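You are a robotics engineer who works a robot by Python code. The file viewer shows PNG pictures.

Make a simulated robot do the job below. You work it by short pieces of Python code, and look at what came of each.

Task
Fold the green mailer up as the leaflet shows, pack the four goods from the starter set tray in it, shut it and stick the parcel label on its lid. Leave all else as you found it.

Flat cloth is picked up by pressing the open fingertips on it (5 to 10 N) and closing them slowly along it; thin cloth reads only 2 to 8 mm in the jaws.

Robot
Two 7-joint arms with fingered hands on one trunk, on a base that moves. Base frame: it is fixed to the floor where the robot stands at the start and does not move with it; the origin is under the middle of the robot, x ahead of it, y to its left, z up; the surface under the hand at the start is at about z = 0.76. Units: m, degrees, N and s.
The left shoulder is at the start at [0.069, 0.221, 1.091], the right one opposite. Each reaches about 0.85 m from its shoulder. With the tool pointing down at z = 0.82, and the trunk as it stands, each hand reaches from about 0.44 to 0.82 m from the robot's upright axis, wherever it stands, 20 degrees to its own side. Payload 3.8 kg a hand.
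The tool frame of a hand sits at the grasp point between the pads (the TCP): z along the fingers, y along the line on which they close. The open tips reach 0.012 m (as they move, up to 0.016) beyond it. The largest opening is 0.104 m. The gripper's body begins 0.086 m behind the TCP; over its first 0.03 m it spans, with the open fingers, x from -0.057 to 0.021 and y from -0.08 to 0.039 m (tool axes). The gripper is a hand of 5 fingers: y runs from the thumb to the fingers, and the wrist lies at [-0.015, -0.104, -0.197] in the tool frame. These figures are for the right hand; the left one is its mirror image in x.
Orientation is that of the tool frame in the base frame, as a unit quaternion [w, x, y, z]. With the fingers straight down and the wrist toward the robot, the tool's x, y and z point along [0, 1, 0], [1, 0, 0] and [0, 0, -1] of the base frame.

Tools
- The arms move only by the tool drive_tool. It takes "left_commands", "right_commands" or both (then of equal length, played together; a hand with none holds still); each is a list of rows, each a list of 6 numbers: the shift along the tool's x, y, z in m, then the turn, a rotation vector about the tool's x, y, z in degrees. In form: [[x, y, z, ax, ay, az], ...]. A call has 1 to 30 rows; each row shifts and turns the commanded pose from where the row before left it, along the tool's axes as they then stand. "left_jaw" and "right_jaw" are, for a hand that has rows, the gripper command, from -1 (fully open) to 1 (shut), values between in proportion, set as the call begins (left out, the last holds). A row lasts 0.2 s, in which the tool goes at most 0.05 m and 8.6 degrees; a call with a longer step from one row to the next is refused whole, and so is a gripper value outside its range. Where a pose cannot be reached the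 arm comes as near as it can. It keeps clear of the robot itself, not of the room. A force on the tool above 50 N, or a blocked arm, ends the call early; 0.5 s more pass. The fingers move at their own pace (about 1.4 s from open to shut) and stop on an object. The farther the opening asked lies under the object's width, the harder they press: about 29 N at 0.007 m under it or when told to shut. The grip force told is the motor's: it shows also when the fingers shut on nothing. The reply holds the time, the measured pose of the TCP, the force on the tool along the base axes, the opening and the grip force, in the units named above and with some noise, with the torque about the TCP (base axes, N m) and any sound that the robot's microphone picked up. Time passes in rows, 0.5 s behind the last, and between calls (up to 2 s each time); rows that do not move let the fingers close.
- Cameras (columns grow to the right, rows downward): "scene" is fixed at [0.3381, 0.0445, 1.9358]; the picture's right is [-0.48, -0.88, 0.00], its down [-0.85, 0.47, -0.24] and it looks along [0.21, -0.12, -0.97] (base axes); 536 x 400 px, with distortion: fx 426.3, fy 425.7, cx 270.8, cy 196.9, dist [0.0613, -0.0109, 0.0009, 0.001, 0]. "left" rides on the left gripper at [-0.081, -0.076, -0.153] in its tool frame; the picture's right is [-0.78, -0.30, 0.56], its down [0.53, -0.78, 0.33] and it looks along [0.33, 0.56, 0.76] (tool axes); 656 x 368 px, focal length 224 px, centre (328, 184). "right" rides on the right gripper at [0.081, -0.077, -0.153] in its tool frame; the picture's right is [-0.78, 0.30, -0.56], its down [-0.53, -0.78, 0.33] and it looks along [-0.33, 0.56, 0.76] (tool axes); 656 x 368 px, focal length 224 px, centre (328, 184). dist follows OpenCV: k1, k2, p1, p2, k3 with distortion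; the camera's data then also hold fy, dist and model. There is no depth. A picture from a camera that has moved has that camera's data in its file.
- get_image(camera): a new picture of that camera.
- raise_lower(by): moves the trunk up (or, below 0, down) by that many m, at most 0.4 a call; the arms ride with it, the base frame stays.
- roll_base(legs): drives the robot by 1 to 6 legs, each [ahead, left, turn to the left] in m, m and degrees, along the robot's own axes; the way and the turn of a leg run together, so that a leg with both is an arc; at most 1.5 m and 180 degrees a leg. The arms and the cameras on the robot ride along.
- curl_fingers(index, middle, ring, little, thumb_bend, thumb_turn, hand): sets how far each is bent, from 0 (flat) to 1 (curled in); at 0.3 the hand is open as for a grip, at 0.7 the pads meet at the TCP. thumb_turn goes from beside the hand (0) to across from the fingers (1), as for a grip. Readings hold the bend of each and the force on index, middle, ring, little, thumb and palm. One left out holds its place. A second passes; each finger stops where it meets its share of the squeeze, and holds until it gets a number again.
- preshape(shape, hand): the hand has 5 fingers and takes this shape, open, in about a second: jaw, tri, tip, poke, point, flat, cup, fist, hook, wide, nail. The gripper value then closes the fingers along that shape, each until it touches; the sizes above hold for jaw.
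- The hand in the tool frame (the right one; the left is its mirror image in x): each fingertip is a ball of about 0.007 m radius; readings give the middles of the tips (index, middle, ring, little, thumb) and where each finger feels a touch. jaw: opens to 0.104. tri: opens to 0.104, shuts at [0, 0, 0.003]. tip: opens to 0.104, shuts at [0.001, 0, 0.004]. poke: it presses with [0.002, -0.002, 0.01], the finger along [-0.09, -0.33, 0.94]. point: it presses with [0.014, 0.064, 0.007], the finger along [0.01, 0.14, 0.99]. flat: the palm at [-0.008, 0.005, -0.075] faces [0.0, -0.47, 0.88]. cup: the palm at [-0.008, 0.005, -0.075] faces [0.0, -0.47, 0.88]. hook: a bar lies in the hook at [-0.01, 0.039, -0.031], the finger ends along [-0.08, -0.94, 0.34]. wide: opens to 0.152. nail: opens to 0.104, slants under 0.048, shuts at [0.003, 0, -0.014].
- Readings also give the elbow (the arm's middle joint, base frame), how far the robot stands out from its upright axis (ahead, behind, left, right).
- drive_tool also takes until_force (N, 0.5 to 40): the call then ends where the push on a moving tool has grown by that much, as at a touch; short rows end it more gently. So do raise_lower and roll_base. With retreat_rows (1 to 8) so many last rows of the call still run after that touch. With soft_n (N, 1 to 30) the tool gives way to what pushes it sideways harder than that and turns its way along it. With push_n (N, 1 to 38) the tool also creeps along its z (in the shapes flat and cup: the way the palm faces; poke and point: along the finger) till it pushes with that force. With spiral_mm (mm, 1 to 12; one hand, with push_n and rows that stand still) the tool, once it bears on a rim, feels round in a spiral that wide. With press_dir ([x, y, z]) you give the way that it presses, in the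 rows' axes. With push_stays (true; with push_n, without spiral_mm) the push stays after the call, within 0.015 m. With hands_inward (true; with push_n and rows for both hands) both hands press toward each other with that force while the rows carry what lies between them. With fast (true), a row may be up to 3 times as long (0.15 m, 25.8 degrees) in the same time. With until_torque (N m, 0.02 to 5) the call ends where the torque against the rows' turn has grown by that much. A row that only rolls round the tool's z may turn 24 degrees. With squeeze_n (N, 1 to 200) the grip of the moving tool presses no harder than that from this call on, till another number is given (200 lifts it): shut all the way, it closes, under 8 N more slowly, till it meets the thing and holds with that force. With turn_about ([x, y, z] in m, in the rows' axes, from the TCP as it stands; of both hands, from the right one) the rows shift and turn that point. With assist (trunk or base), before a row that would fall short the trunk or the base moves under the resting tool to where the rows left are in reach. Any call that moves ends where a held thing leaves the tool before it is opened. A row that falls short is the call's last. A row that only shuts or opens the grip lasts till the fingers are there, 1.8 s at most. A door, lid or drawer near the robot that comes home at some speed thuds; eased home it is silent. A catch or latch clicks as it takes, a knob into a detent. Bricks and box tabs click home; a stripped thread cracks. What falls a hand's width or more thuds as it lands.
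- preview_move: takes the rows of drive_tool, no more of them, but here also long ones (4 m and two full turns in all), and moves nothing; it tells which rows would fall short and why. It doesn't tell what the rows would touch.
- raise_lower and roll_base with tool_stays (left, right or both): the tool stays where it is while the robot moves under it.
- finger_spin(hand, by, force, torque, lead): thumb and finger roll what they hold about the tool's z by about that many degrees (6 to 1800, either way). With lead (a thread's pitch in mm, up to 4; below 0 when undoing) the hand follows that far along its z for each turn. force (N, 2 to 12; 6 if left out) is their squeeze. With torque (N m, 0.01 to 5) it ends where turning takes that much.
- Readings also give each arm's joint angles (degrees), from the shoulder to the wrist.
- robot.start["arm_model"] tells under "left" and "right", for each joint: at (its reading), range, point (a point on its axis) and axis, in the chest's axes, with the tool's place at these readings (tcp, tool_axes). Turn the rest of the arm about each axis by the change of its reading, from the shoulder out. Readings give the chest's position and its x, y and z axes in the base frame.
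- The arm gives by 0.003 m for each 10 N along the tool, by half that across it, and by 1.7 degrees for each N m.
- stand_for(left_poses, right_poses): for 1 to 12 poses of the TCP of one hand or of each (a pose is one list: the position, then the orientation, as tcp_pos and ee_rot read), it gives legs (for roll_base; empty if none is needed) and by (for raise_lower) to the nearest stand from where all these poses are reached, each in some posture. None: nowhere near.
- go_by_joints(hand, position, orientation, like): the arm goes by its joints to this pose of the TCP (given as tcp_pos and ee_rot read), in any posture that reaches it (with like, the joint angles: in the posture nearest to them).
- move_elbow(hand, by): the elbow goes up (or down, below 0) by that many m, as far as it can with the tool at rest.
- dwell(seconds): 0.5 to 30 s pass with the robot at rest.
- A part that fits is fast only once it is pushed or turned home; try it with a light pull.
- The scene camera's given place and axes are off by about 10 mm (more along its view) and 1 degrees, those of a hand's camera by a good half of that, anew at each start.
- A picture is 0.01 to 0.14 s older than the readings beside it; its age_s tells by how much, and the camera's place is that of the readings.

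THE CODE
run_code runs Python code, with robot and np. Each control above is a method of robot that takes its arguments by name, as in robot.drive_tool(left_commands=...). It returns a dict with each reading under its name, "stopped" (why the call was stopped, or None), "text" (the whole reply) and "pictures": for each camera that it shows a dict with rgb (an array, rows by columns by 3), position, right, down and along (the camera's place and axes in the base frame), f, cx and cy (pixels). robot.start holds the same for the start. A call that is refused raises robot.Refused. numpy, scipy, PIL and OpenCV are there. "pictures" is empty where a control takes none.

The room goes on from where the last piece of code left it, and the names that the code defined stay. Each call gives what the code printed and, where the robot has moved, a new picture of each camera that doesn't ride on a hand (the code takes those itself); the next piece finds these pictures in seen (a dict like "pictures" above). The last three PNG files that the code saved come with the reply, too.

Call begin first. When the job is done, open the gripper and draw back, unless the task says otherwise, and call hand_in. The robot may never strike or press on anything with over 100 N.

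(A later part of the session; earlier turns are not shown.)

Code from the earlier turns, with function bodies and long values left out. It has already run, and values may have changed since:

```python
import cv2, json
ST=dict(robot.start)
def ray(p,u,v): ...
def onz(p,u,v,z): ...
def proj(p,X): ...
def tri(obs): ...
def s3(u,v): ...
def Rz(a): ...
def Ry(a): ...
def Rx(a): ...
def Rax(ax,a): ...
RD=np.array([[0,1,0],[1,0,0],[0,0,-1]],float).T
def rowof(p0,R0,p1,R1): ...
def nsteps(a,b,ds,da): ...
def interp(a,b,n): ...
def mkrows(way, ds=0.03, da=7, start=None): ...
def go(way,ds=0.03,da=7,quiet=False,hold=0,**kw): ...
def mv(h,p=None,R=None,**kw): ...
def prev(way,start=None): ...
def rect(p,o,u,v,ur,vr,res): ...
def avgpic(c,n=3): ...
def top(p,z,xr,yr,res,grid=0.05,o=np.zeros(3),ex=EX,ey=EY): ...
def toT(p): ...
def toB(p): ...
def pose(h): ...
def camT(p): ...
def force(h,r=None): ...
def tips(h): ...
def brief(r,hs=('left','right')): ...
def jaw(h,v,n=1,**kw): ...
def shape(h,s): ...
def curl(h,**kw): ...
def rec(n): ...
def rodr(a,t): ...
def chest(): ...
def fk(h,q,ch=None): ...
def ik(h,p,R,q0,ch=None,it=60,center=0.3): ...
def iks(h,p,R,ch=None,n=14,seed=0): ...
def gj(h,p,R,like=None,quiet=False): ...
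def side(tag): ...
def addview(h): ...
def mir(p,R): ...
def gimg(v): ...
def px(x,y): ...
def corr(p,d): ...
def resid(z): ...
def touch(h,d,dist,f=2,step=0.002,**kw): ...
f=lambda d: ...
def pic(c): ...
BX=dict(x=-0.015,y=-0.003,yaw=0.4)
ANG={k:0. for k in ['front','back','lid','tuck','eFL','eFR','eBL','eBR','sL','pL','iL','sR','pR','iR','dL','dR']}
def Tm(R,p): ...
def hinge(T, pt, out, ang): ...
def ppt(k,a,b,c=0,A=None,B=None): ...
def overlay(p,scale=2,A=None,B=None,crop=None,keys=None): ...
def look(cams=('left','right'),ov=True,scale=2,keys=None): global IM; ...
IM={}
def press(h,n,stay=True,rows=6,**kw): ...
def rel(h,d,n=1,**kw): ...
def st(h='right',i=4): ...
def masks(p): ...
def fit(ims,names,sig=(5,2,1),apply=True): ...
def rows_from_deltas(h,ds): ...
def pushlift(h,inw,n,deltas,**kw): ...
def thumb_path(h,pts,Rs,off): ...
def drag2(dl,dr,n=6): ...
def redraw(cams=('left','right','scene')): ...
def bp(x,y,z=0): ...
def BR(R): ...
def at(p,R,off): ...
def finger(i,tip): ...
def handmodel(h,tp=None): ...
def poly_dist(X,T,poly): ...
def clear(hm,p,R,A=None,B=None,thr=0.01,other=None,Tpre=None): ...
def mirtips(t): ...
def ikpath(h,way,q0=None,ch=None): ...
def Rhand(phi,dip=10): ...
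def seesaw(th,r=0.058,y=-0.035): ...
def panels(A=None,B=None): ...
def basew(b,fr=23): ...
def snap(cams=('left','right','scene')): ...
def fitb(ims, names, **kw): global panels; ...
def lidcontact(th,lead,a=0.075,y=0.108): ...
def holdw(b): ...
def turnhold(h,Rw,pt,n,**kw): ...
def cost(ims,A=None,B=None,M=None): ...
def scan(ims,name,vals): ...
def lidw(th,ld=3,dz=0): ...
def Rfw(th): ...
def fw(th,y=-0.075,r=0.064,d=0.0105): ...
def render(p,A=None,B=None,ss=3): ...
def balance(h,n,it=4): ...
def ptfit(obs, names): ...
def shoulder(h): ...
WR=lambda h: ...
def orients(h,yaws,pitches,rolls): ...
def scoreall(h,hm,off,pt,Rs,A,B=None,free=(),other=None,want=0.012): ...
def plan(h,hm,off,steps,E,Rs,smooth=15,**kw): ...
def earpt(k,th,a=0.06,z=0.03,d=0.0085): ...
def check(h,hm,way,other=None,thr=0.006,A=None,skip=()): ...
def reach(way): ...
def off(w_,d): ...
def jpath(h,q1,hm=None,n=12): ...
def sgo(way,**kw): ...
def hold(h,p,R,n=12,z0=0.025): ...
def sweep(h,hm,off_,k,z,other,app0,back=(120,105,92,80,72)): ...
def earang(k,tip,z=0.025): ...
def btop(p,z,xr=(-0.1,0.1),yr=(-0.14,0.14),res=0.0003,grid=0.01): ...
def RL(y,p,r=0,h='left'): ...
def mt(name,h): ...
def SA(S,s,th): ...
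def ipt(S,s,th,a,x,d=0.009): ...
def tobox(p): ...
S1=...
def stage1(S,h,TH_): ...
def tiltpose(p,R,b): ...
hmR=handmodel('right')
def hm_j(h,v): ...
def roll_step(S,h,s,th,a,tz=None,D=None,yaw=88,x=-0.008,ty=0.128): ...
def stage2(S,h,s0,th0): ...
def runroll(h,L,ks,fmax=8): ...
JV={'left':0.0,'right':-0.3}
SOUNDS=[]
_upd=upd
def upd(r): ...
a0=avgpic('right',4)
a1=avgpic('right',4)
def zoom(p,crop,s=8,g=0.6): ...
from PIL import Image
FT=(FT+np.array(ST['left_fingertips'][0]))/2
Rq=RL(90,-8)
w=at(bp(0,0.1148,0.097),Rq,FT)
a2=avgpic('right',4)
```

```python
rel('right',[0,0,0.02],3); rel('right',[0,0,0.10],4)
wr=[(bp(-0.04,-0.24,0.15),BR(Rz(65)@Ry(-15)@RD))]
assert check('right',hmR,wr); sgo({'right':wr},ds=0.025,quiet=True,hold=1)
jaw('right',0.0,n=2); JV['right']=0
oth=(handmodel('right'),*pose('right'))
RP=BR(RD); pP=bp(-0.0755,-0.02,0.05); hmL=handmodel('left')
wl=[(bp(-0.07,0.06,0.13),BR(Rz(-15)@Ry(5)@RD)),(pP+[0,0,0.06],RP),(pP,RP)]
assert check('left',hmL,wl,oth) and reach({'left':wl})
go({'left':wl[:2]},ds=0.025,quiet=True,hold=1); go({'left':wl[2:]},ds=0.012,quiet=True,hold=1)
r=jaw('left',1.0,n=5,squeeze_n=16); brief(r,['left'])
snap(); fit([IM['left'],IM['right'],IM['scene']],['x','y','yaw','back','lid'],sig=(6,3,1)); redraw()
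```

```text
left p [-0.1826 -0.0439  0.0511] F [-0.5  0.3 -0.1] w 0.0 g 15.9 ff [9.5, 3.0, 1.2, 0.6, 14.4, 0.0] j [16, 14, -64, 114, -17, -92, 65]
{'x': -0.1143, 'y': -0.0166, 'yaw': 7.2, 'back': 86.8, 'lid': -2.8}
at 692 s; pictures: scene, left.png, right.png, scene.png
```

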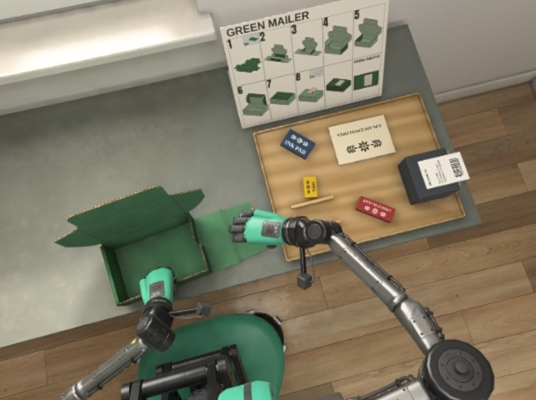

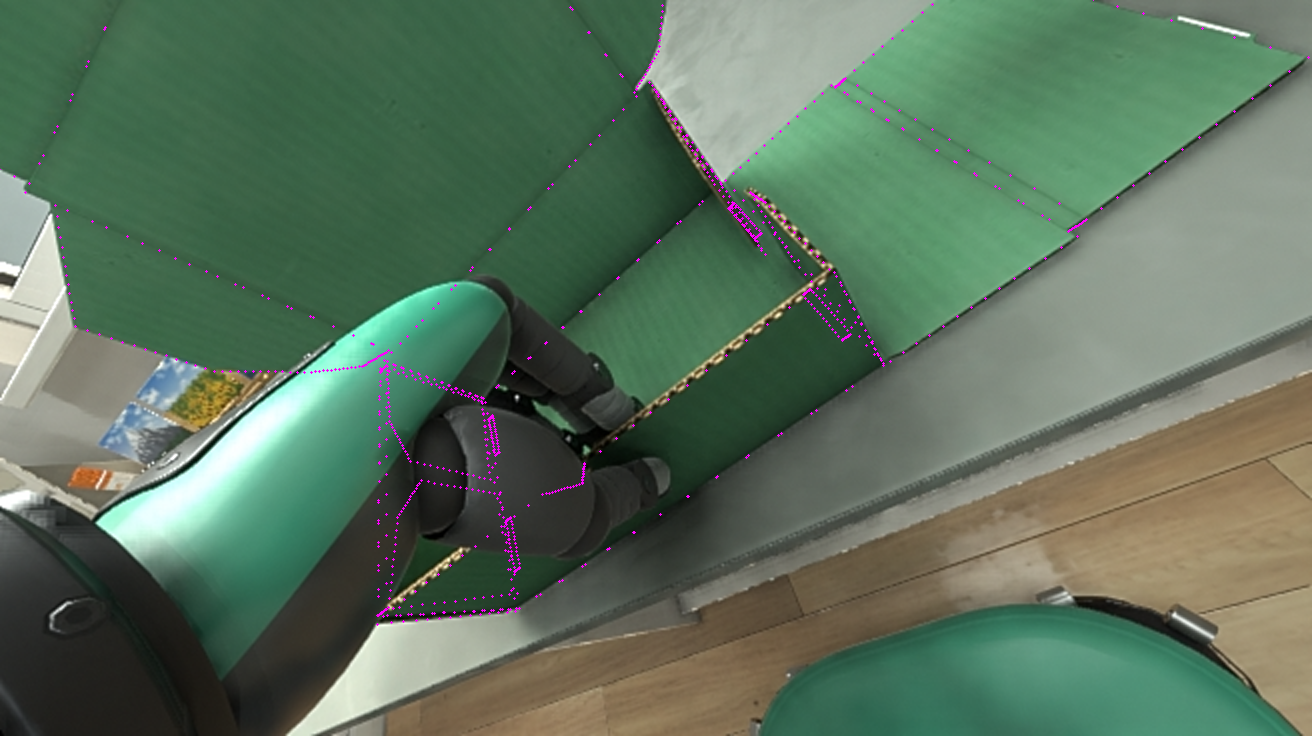

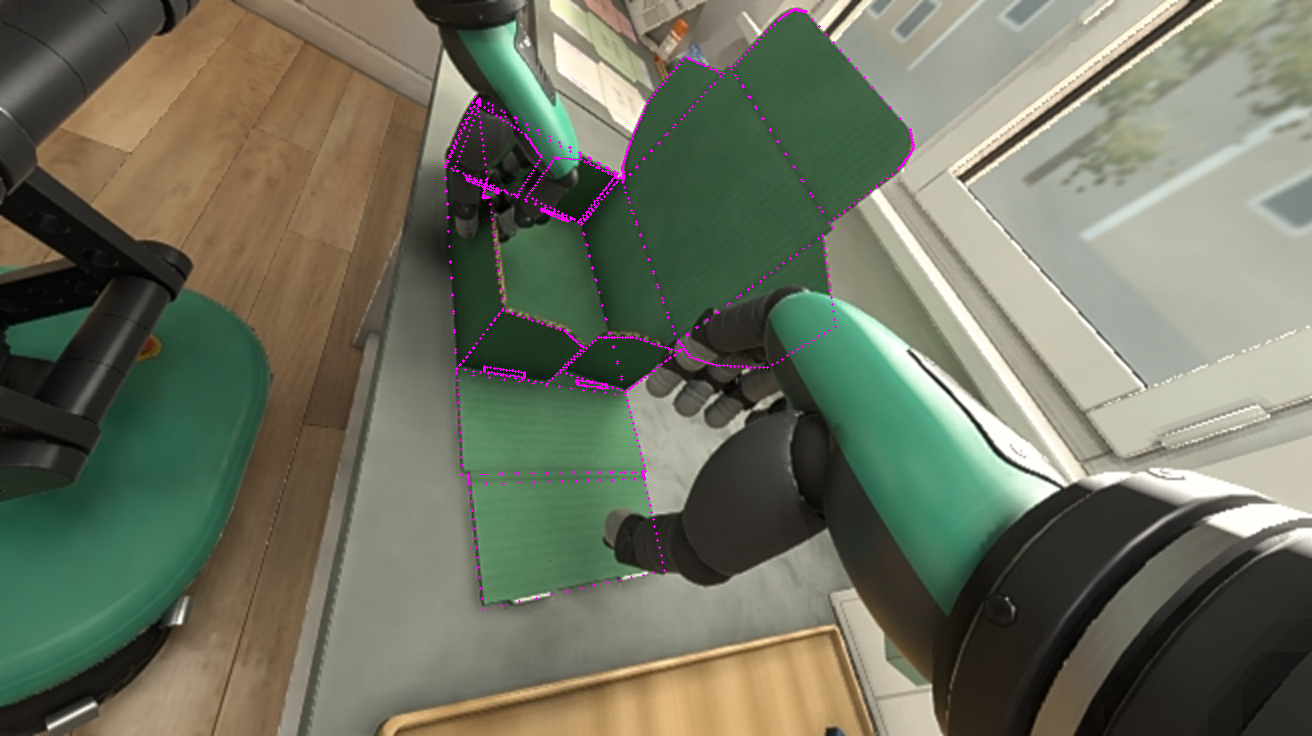

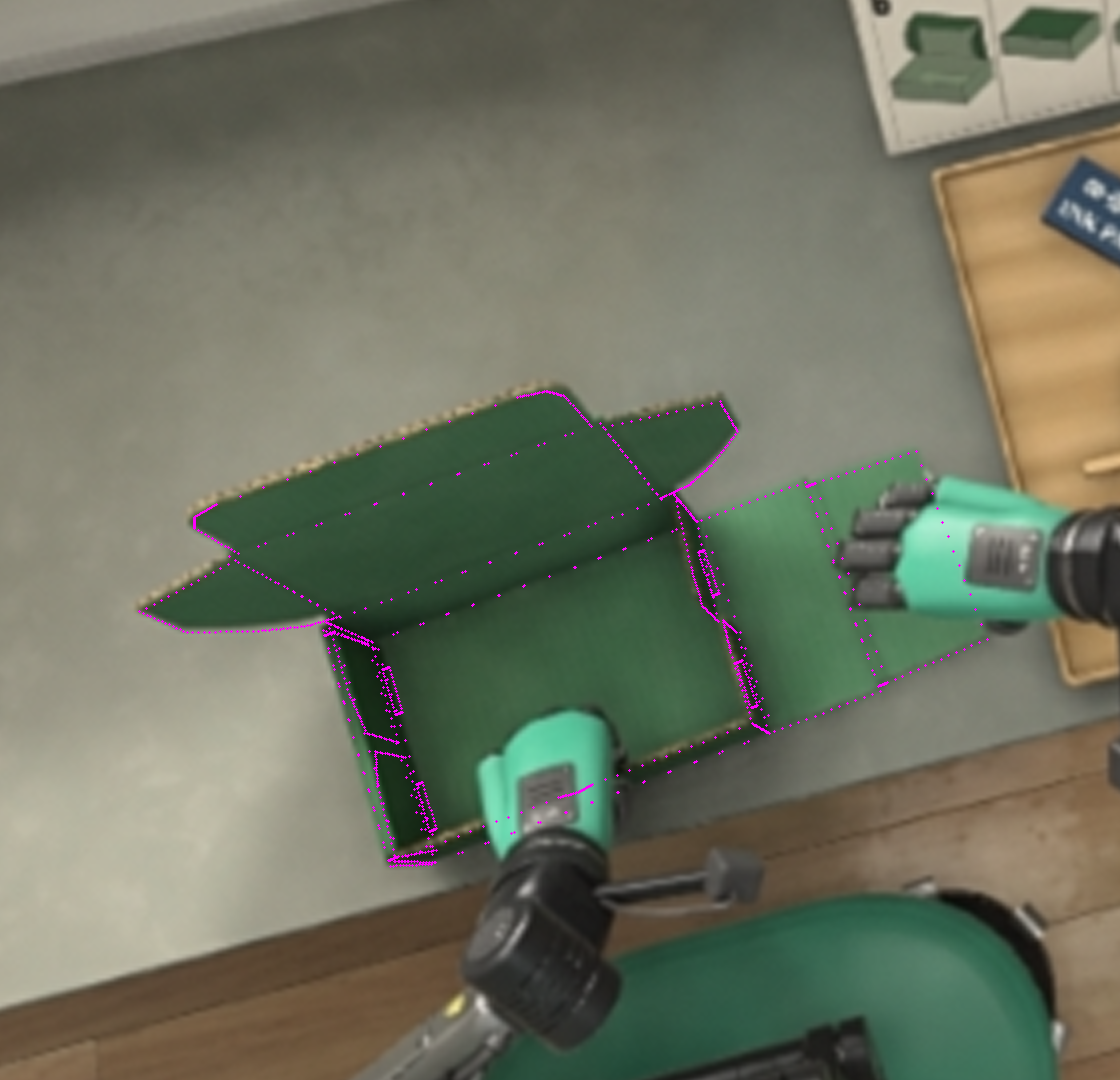

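```python
def boxT(B): return panels(None,B)['base'][0]
def carry(h,Bs):
    p,R=pose(h); G=np.linalg.inv(boxT({}))@Tm(R,p); out=[]
    for B in Bs:
        M=boxT(B)@G; out.append((M[:3,3],M[:3,:3]))
    return out
Bt=dict(x=-0.10,y=0.08,yaw=-3.0)
wl=carry('left',[dict(beta=2),{**Bt,'beta':2},{**Bt,'beta':15}])
sgo({'left':wl},ds=0.008,da=2.5,hold=2)
BX.update(Bt); BX['beta']=15
hmJR=handmodel('right'); THR=np.array(ST['right_fingertips'][4]); print(THR)
Rr=RL(70,-46,0,'right')
pre=[at(bp(-0.045,-0.31,0.06),Rr,THR),at(bp(-0.045,-0.31,0.0135),Rr,THR)]
print(check('right',hmJR,pre),reach({'right':pre}))
go({'right':pre[:1]},ds=0.02,da=5,quiet=True,hold=1)
snap(); fit([IM['left'],IM['right'],IM['scene']],['x','y','yaw','beta','back','lid'],sig=(8,4,2,1)); redraw()
```

```text
left p [-0.1531  0.0642  0.0893] F [-0.7 -0.4 -0.7] w 0.0 g 16.2 ff [9.2, 2.4, 1.5, 0.0, 13.4, 0.0] j [22, 31, -46, 122, 21, -93, 46]
[ 0.0005 -0.0344  0.0026]
 seg 1 {('table', 'thumbtip'): 4, ('table', 'thumb'): 6}
False True
{'x': -0.1, 'y': 0.0799, 'yaw': -3.0, 'beta': 14.8, 'back': 86.5, 'lid': -2.3}
at 699 s; pictures: scene, left.png, right.png, scene.png
```

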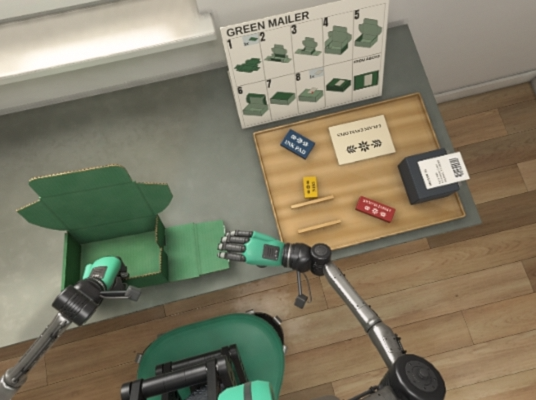

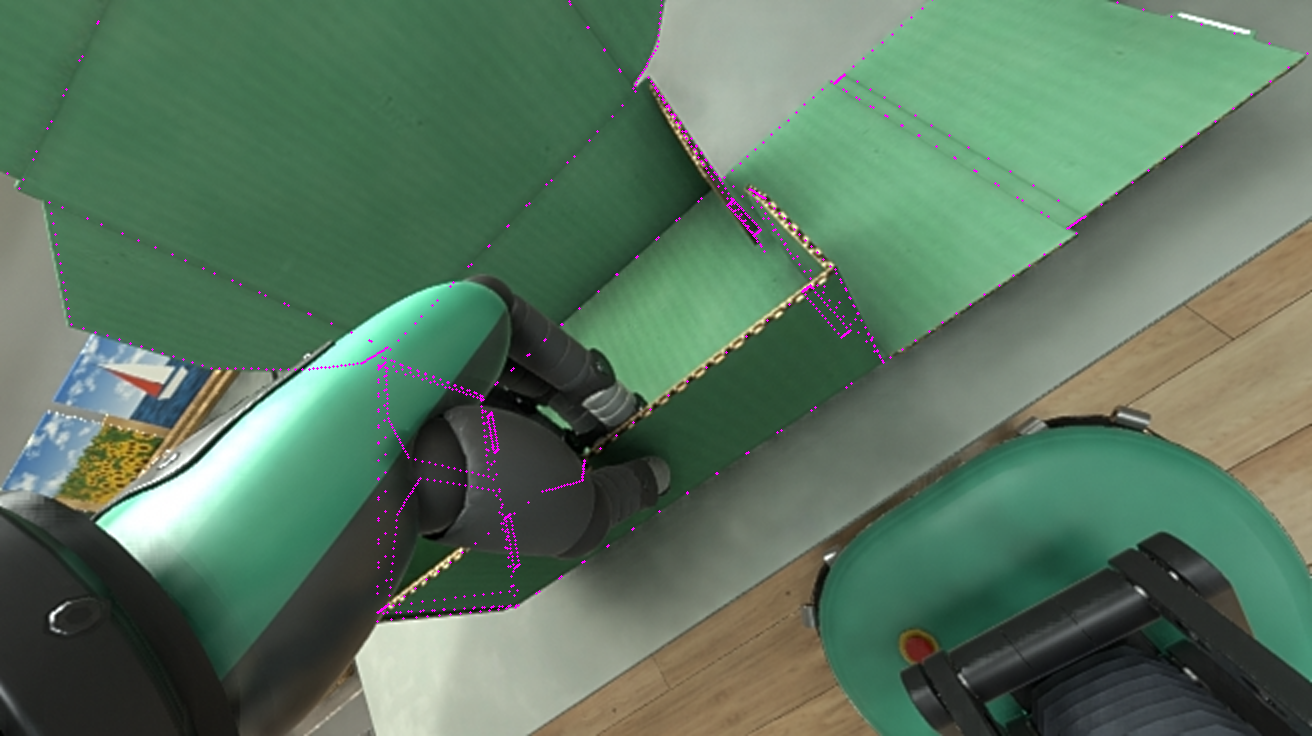

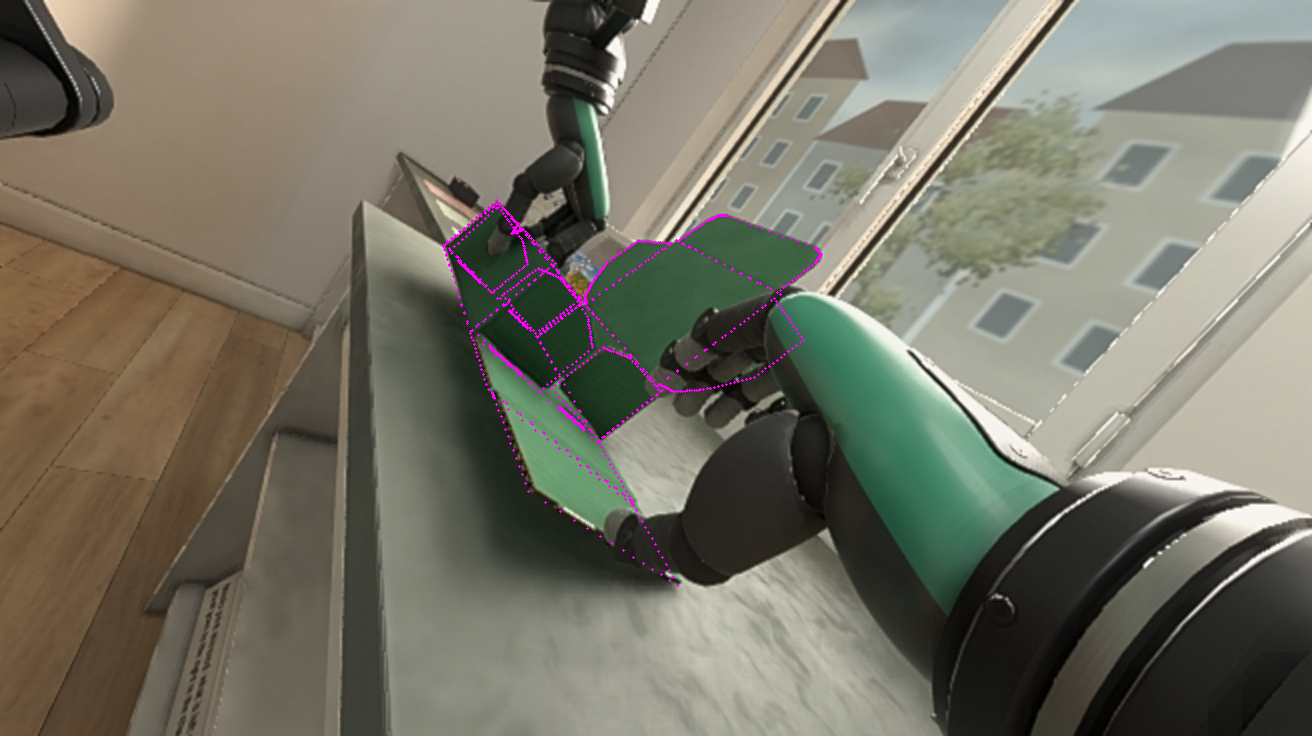

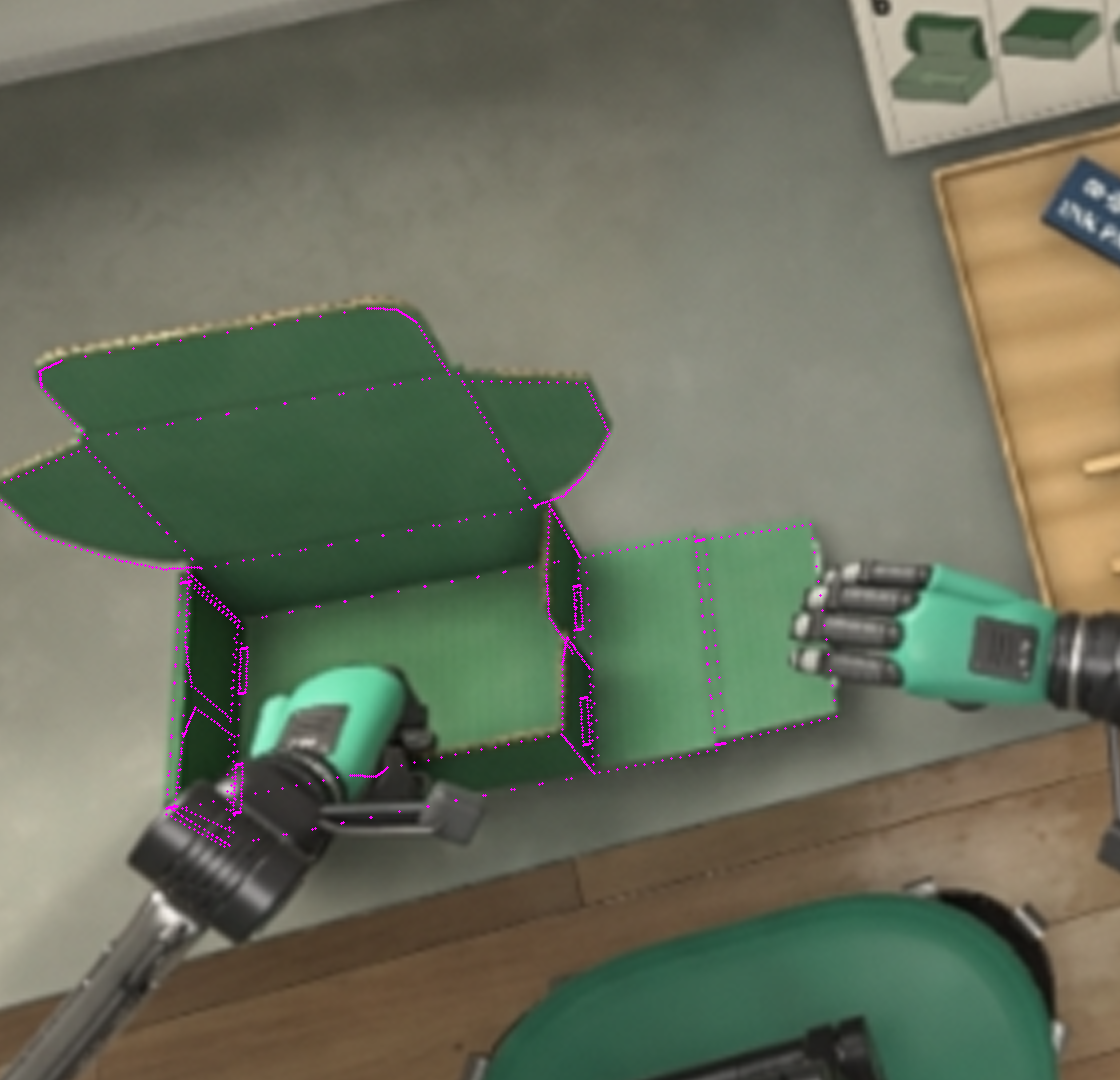

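```python
wi=[at(bp(-0.044,-0.305,0.0135),Rr,THR),at(bp(-0.042,-0.251,0.0135),Rr,THR)]
r=sgo({'right':wi[:1]},ds=0.01,quiet=True,hold=1); st('right')
r=go({'right':wi[1:]},ds=0.008,hold=1,quiet=True); st('right')
r=go({'left':carry('left',[dict(beta=b) for b in (10,5,0)])},ds=0.006,da=2.5,hold=2); st('right')
BX['beta']=0; ANG['sR']=11
jaw('left',0.1,n=4,squeeze_n=200)
rel('left',[0,0,0.065],5)
jaw('left',-0.3,n=2); hmL=handmodel('left'); JV['left']=-0.3
snap(); fit([IM['left'],IM['right'],IM['scene']],['x','y','yaw','back','lid','sR'],sig=(5,2,1))
RH=BR(Rz(-87)@RD); pH=bp(-0.01,0.04,0.012)
wl=[(bp(-0.05,0.01,0.125),BR(Rz(-45)@RD)),(pH+[0,0,0.10],RH),(pH+[0,0,0.018],RH)]
assert check('left',hmL,wl) and reach({'left':wl})
go({'left':wl[:2]},ds=0.025,quiet=True,hold=1)
go({'left':wl[2:]},ds=0.015,quiet=True,hold=1)
r=touch('left',[0,0,-1],0.028,2.5,0.0015); r=press('left',20); balance('left',20); brief(ST,['left'])
snap(); fit([IM['left'],IM['right'],IM['scene']],['x','y','yaw','back','lid','sR'],sig=(5,2,1)); redraw()
print(tobox(tips('right')[4]))
```

```text
right tip [-0.1619 -0.2206  0.0141] F [-0.   0.1  0.2] ff [0.0, 0.0, 0.0, 0.0, 0.0, 0.1] touch None 
right tip [-0.1532 -0.1694  0.0151] F [-0.2 -0.1  0.8] ff [0.1, 0.0, 0.0, 0.0, 0.2, 0.1] touch None 
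left p [-0.1723  0.0647  0.0528] F [0.5 0.  0.2] w 0.0 g 15.8 ff [11.1, 2.3, 0.4, 0.1, 13.6, 0.1] j [12, 38, -53, 128, -1, -78, 55]
right tip [-0.1534 -0.1694  0.0149] F [ 0.1  0.  -0.6] ff [0.0, 0.1, 0.0, 0.1, 0.6, 0.1] touch [None, None, None, None, [-0.0008, -0.0328, -0.029]] 
{'x': -0.1004, 'y': 0.0818, 'yaw': -1.1, 'back': 82.8, 'lid': 4.0, 'sR': 12.8}
left p [-0.1097  0.1207  0.0151] F [-2.   1.  22.1] w 0.0668 g 0.1 ff [0.0, 11.3, 0.0, 0.0, 10.7, 0.0] j [32, 44, -50, 94, 82, -61, -62]
{'x': -0.0989, 'y': 0.0839, 'yaw': -2.1, 'back': 86.2, 'lid': -1.5, 'sR': 13.3}
[-0.0474 -0.2566  0.0153]
at 720 s; pictures: scene, left.png, right.png, scene.png
```

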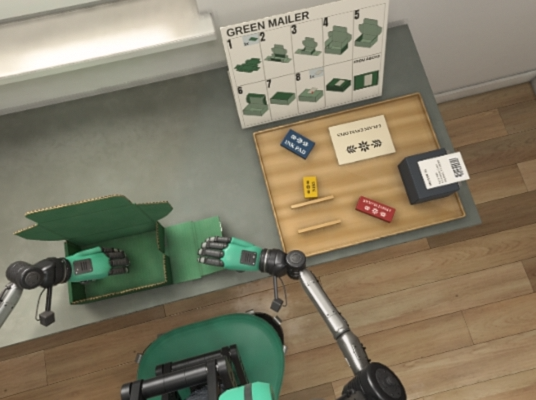

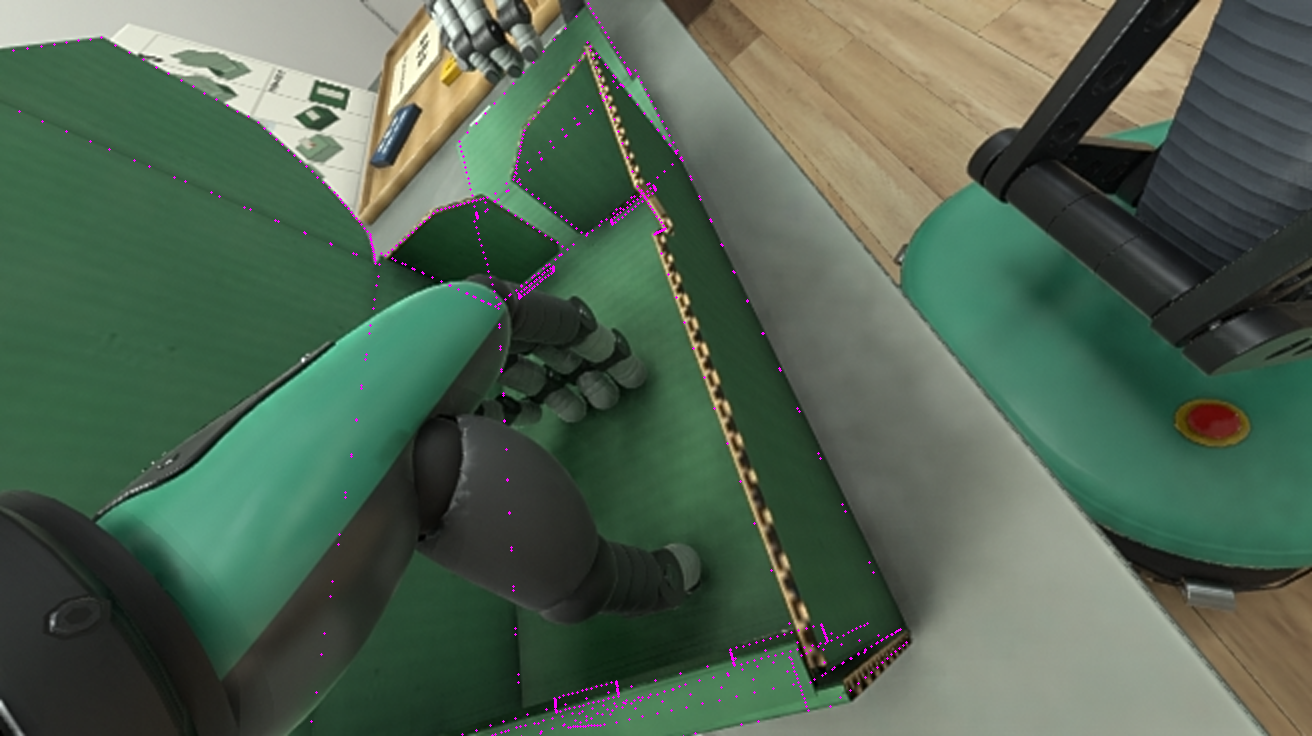

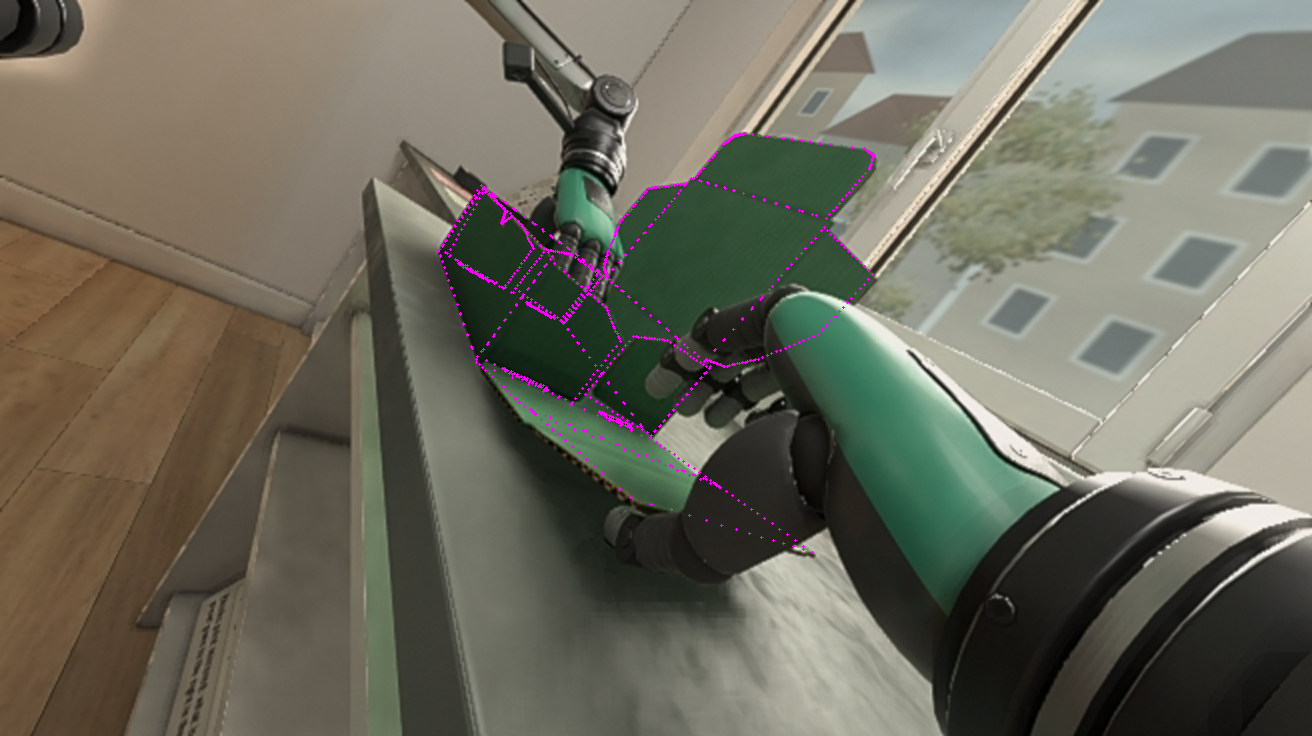

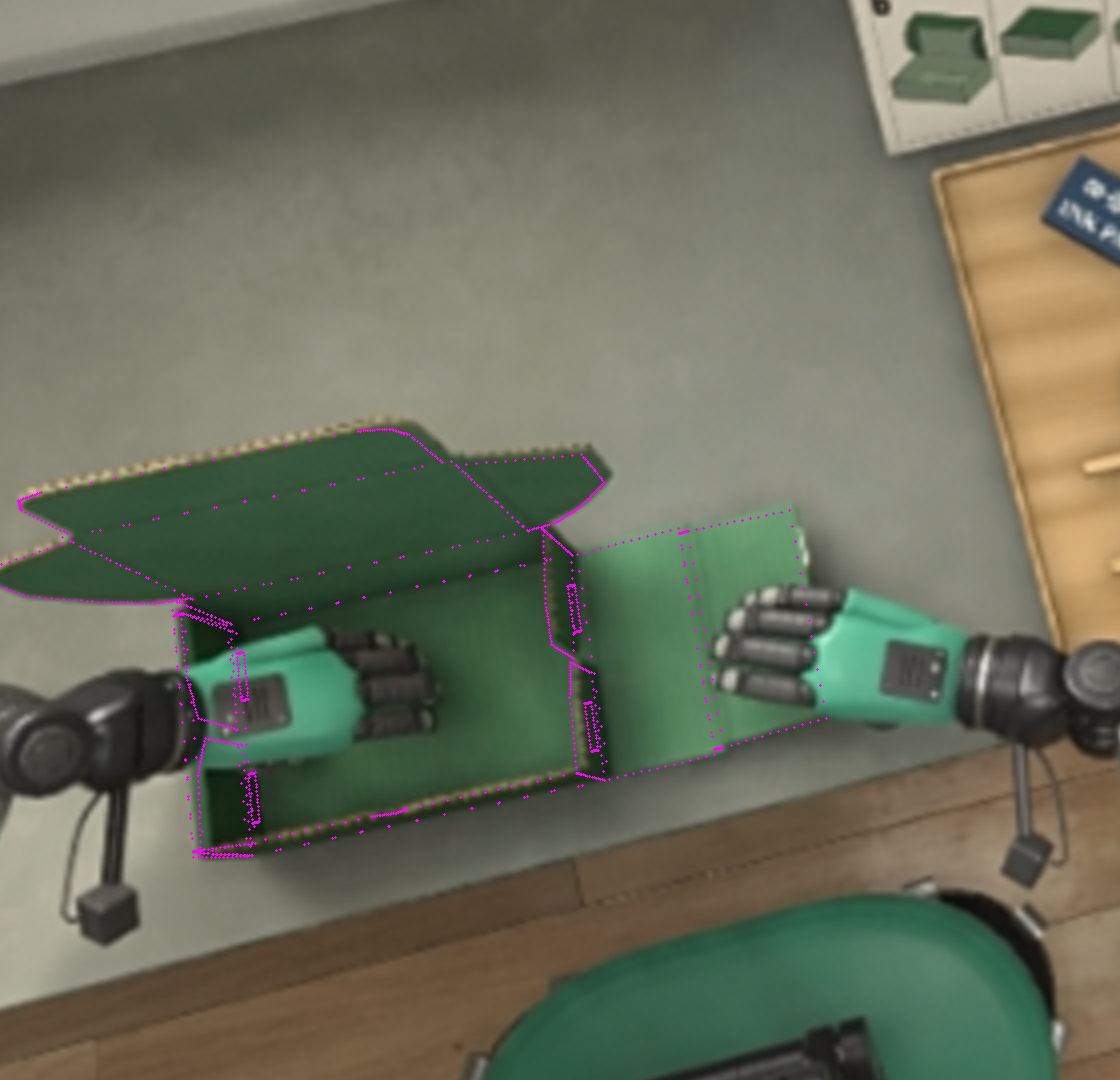

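```python
print(tobox(ipt('R',0,0,0.05,-0.05)))
w1=stage1('R','right',THR); oth=(handmodel('left'),*pose('left'))
for w,q in zip(w1,S1): print(q[:2],clear(hmJR,*w,A=SA('R',q[0],q[1]),thr=0.008,other=oth))
assert reach({'right':w1[1:]})
ok=True
for w,q in zip(w1[1:],S1[1:]):
    r=go({'right':[w]},ds=0.008,da=3,quiet=True); st('right')
    ANG.update(SA('R',q[0],q[1]))
    if r['stopped'] or np.linalg.norm(force('right'))>6: ok=False; break
snap(); redraw(('left','right'))
```

```text
[-0.05   -0.25   -0.0073]
(9, 0) [(-3, 'iR', 'thumb'), (-1, 'iR', 'thumbtip'), (5, 'table', 'thumbtip'), (7, 'table', 'thumb')]
(20, 5) [(0, 'iR', 'thumbtip'), (3, 'iR', 'thumb')]
(35, 12) [(0, 'iR', 'thumbtip')]
(50, 18) [(0, 'iR', 'thumbtip')]
(65, 24) [(0, 'iR', 'thumbtip')]
(80, 30) [(0, 'iR', 'thumbtip')]
(90, 38) [(0, 'iR', 'thumbtip')]
(90, 55) [(0, 'iR', 'thumbtip'), (33, 'other:palm', 'indextip')]
(90, 72) [(0, 'iR', 'thumbtip'), (14, 'other:palm', 'indextip')]
right tip [-0.1437 -0.1604  0.0457] F [-0.8  0.1  0.1] ff [0.0, 0.0, 0.0, 0.0, 0.7, 0.0] touch [None, None, None, None, [0.0017, -0.0337, -0.027]] 
right tip [-0.1374 -0.1412  0.0808] F [-0.5 -0.9 -0.2] ff [0.1, 0.0, 0.0, 0.1, 1.2, 0.0] touch [None, None, None, None, [0.0029, -0.0275, 0.0032]] 
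right tip [-0.1312 -0.1102  0.109 ] F [-0.3 -1.1 -0.3] ff [0.1, 0.0, 0.0, 0.1, 1.0, 0.0] touch [None, None, None, None, [0.0019, -0.0267, 0.0053]] 
right tip [-0.1225 -0.077   0.1269] F [-0.3 -1.2  0. ] ff [0.0, 0.0, 0.0, 0.0, 0.8, 0.0] touch [None, None, None, None, [0.0015, -0.0289, 0.0071]] 
right tip [-0.1222 -0.0349  0.1311] F [-0.4 -0.8 -0.3] ff [0.0, 0.1, 0.0, 0.0, 0.9, 0.0] touch [None, None, None, None, [0.0005, -0.0287, 0.0081]] 
right tip [-0.121  -0.0107  0.1275] F [-0.5 -3.   0. ] ff [0.0, 0.0, 0.0, 0.1, 2.4, 0.0] touch [None, None, None, None, [0.0029, -0.0387, 0.0109]] 
right tip [-0.121   0.0067  0.1204] F [ 0.2 -1.   2. ] ff [0.0, 0.1, 0.1, 0.0, 2.3, 0.0] touch [None, None, None, None, [0.0042, -0.0359, 0.0122]] 
right tip [-0.1213  0.0164  0.1034] F [ 0.2 -1.2  2.2] ff [0.0, 0.1, 0.0, 0.0, 2.2, 0.1] touch [None, None, None, None, [0.0043, -0.0379, 0.012]]
at 733 s; pictures: scene, left.png, right.png
```

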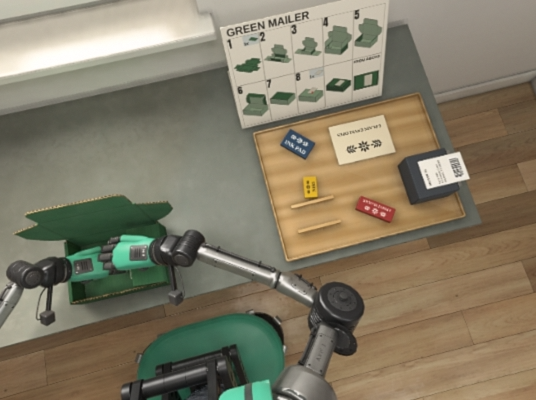

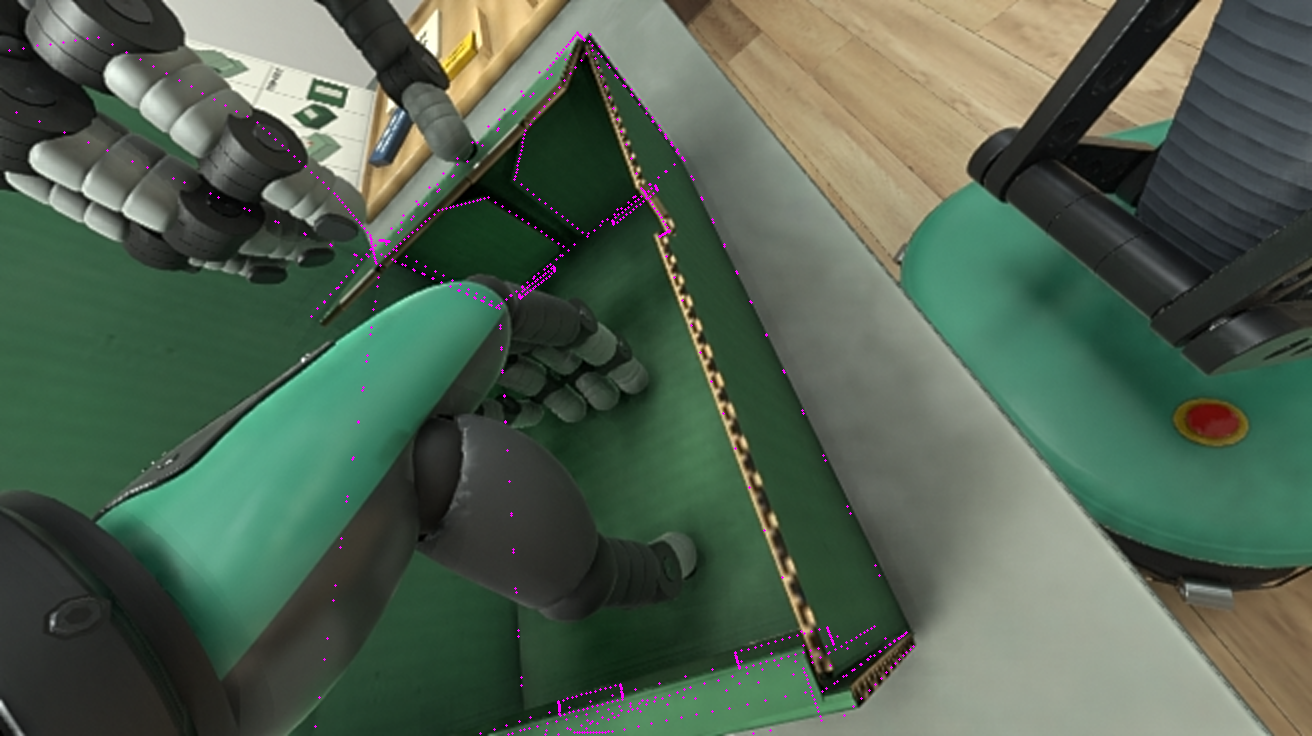

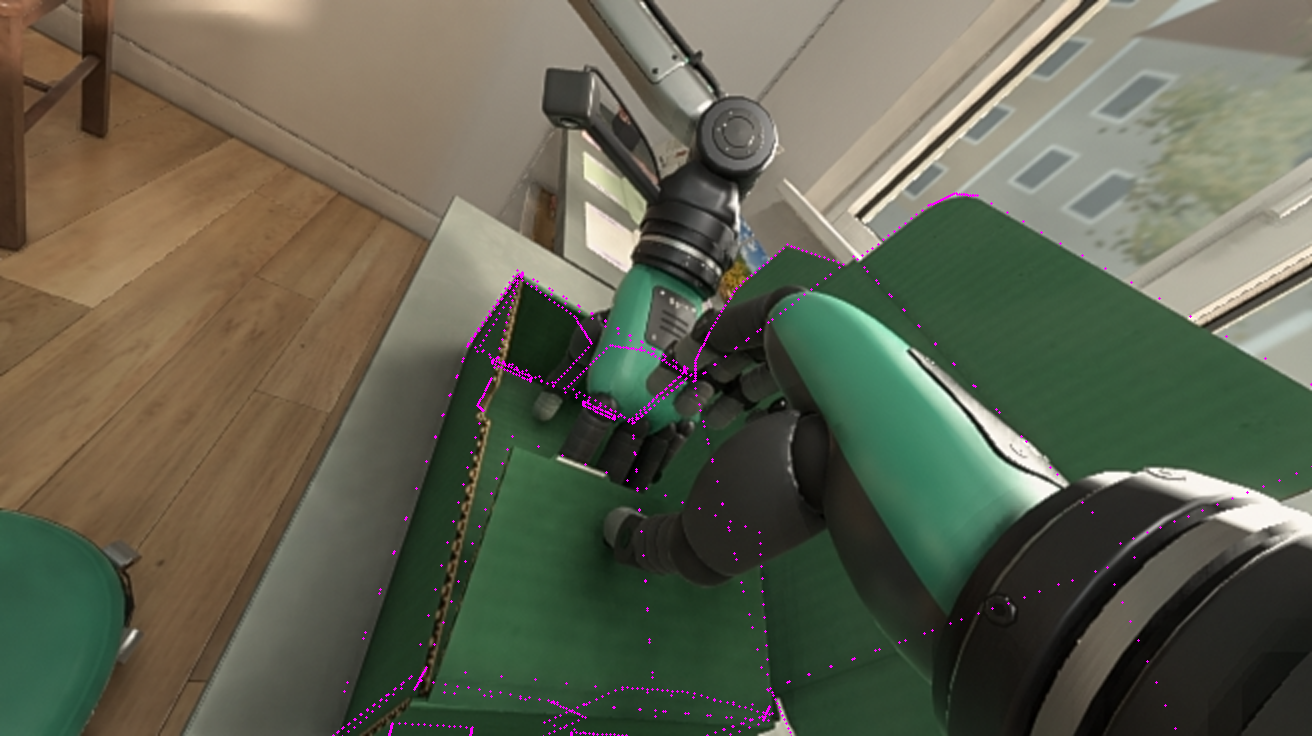

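```python
RR=lambda y,p:RL(y,p,0,'right')
bk=[at(ipt('R',90,55,0.052,-0.02),RR(80,-28),THR),at(ipt('R',85,42,0.055,-0.02),RR(80,-32),THR),at(ipt('R',70,36,0.057,-0.02),RR(80,-36),THR),at(bp(-0.02,-0.165,0.135),RR(80,-38),THR),at(bp(-0.02,-0.26,0.135),RR(80,-38),THR)]
sgo({'right':bk},ds=0.012,da=3,quiet=True,hold=2)
ANG.update(SA('R',65,37))
snap()
fit([IM['right']],['x','y','yaw','sR','pR'],sig=(4,2,1),apply=False)
fit([IM['left']],['x','y','yaw','sR','pR'],sig=(4,2,1),apply=False)
fit([IM['left'],IM['right'],IM['scene']],['x','y','yaw','sR','pR','back','lid'],sig=(4,2,1)); redraw()
```

```text
{'x': -0.0968, 'y': 0.0803, 'yaw': -0.9, 'sR': 68.3, 'pR': 9.8}
{'x': -0.0988, 'y': 0.0834, 'yaw': -2.0, 'sR': 65.2, 'pR': 18.3}
{'x': -0.0984, 'y': 0.0833, 'yaw': -2.0, 'sR': 64.2, 'pR': 19.3, 'back': 86.0, 'lid': -1.1}
at 738 s; pictures: scene, left.png, right.png, scene.png
```

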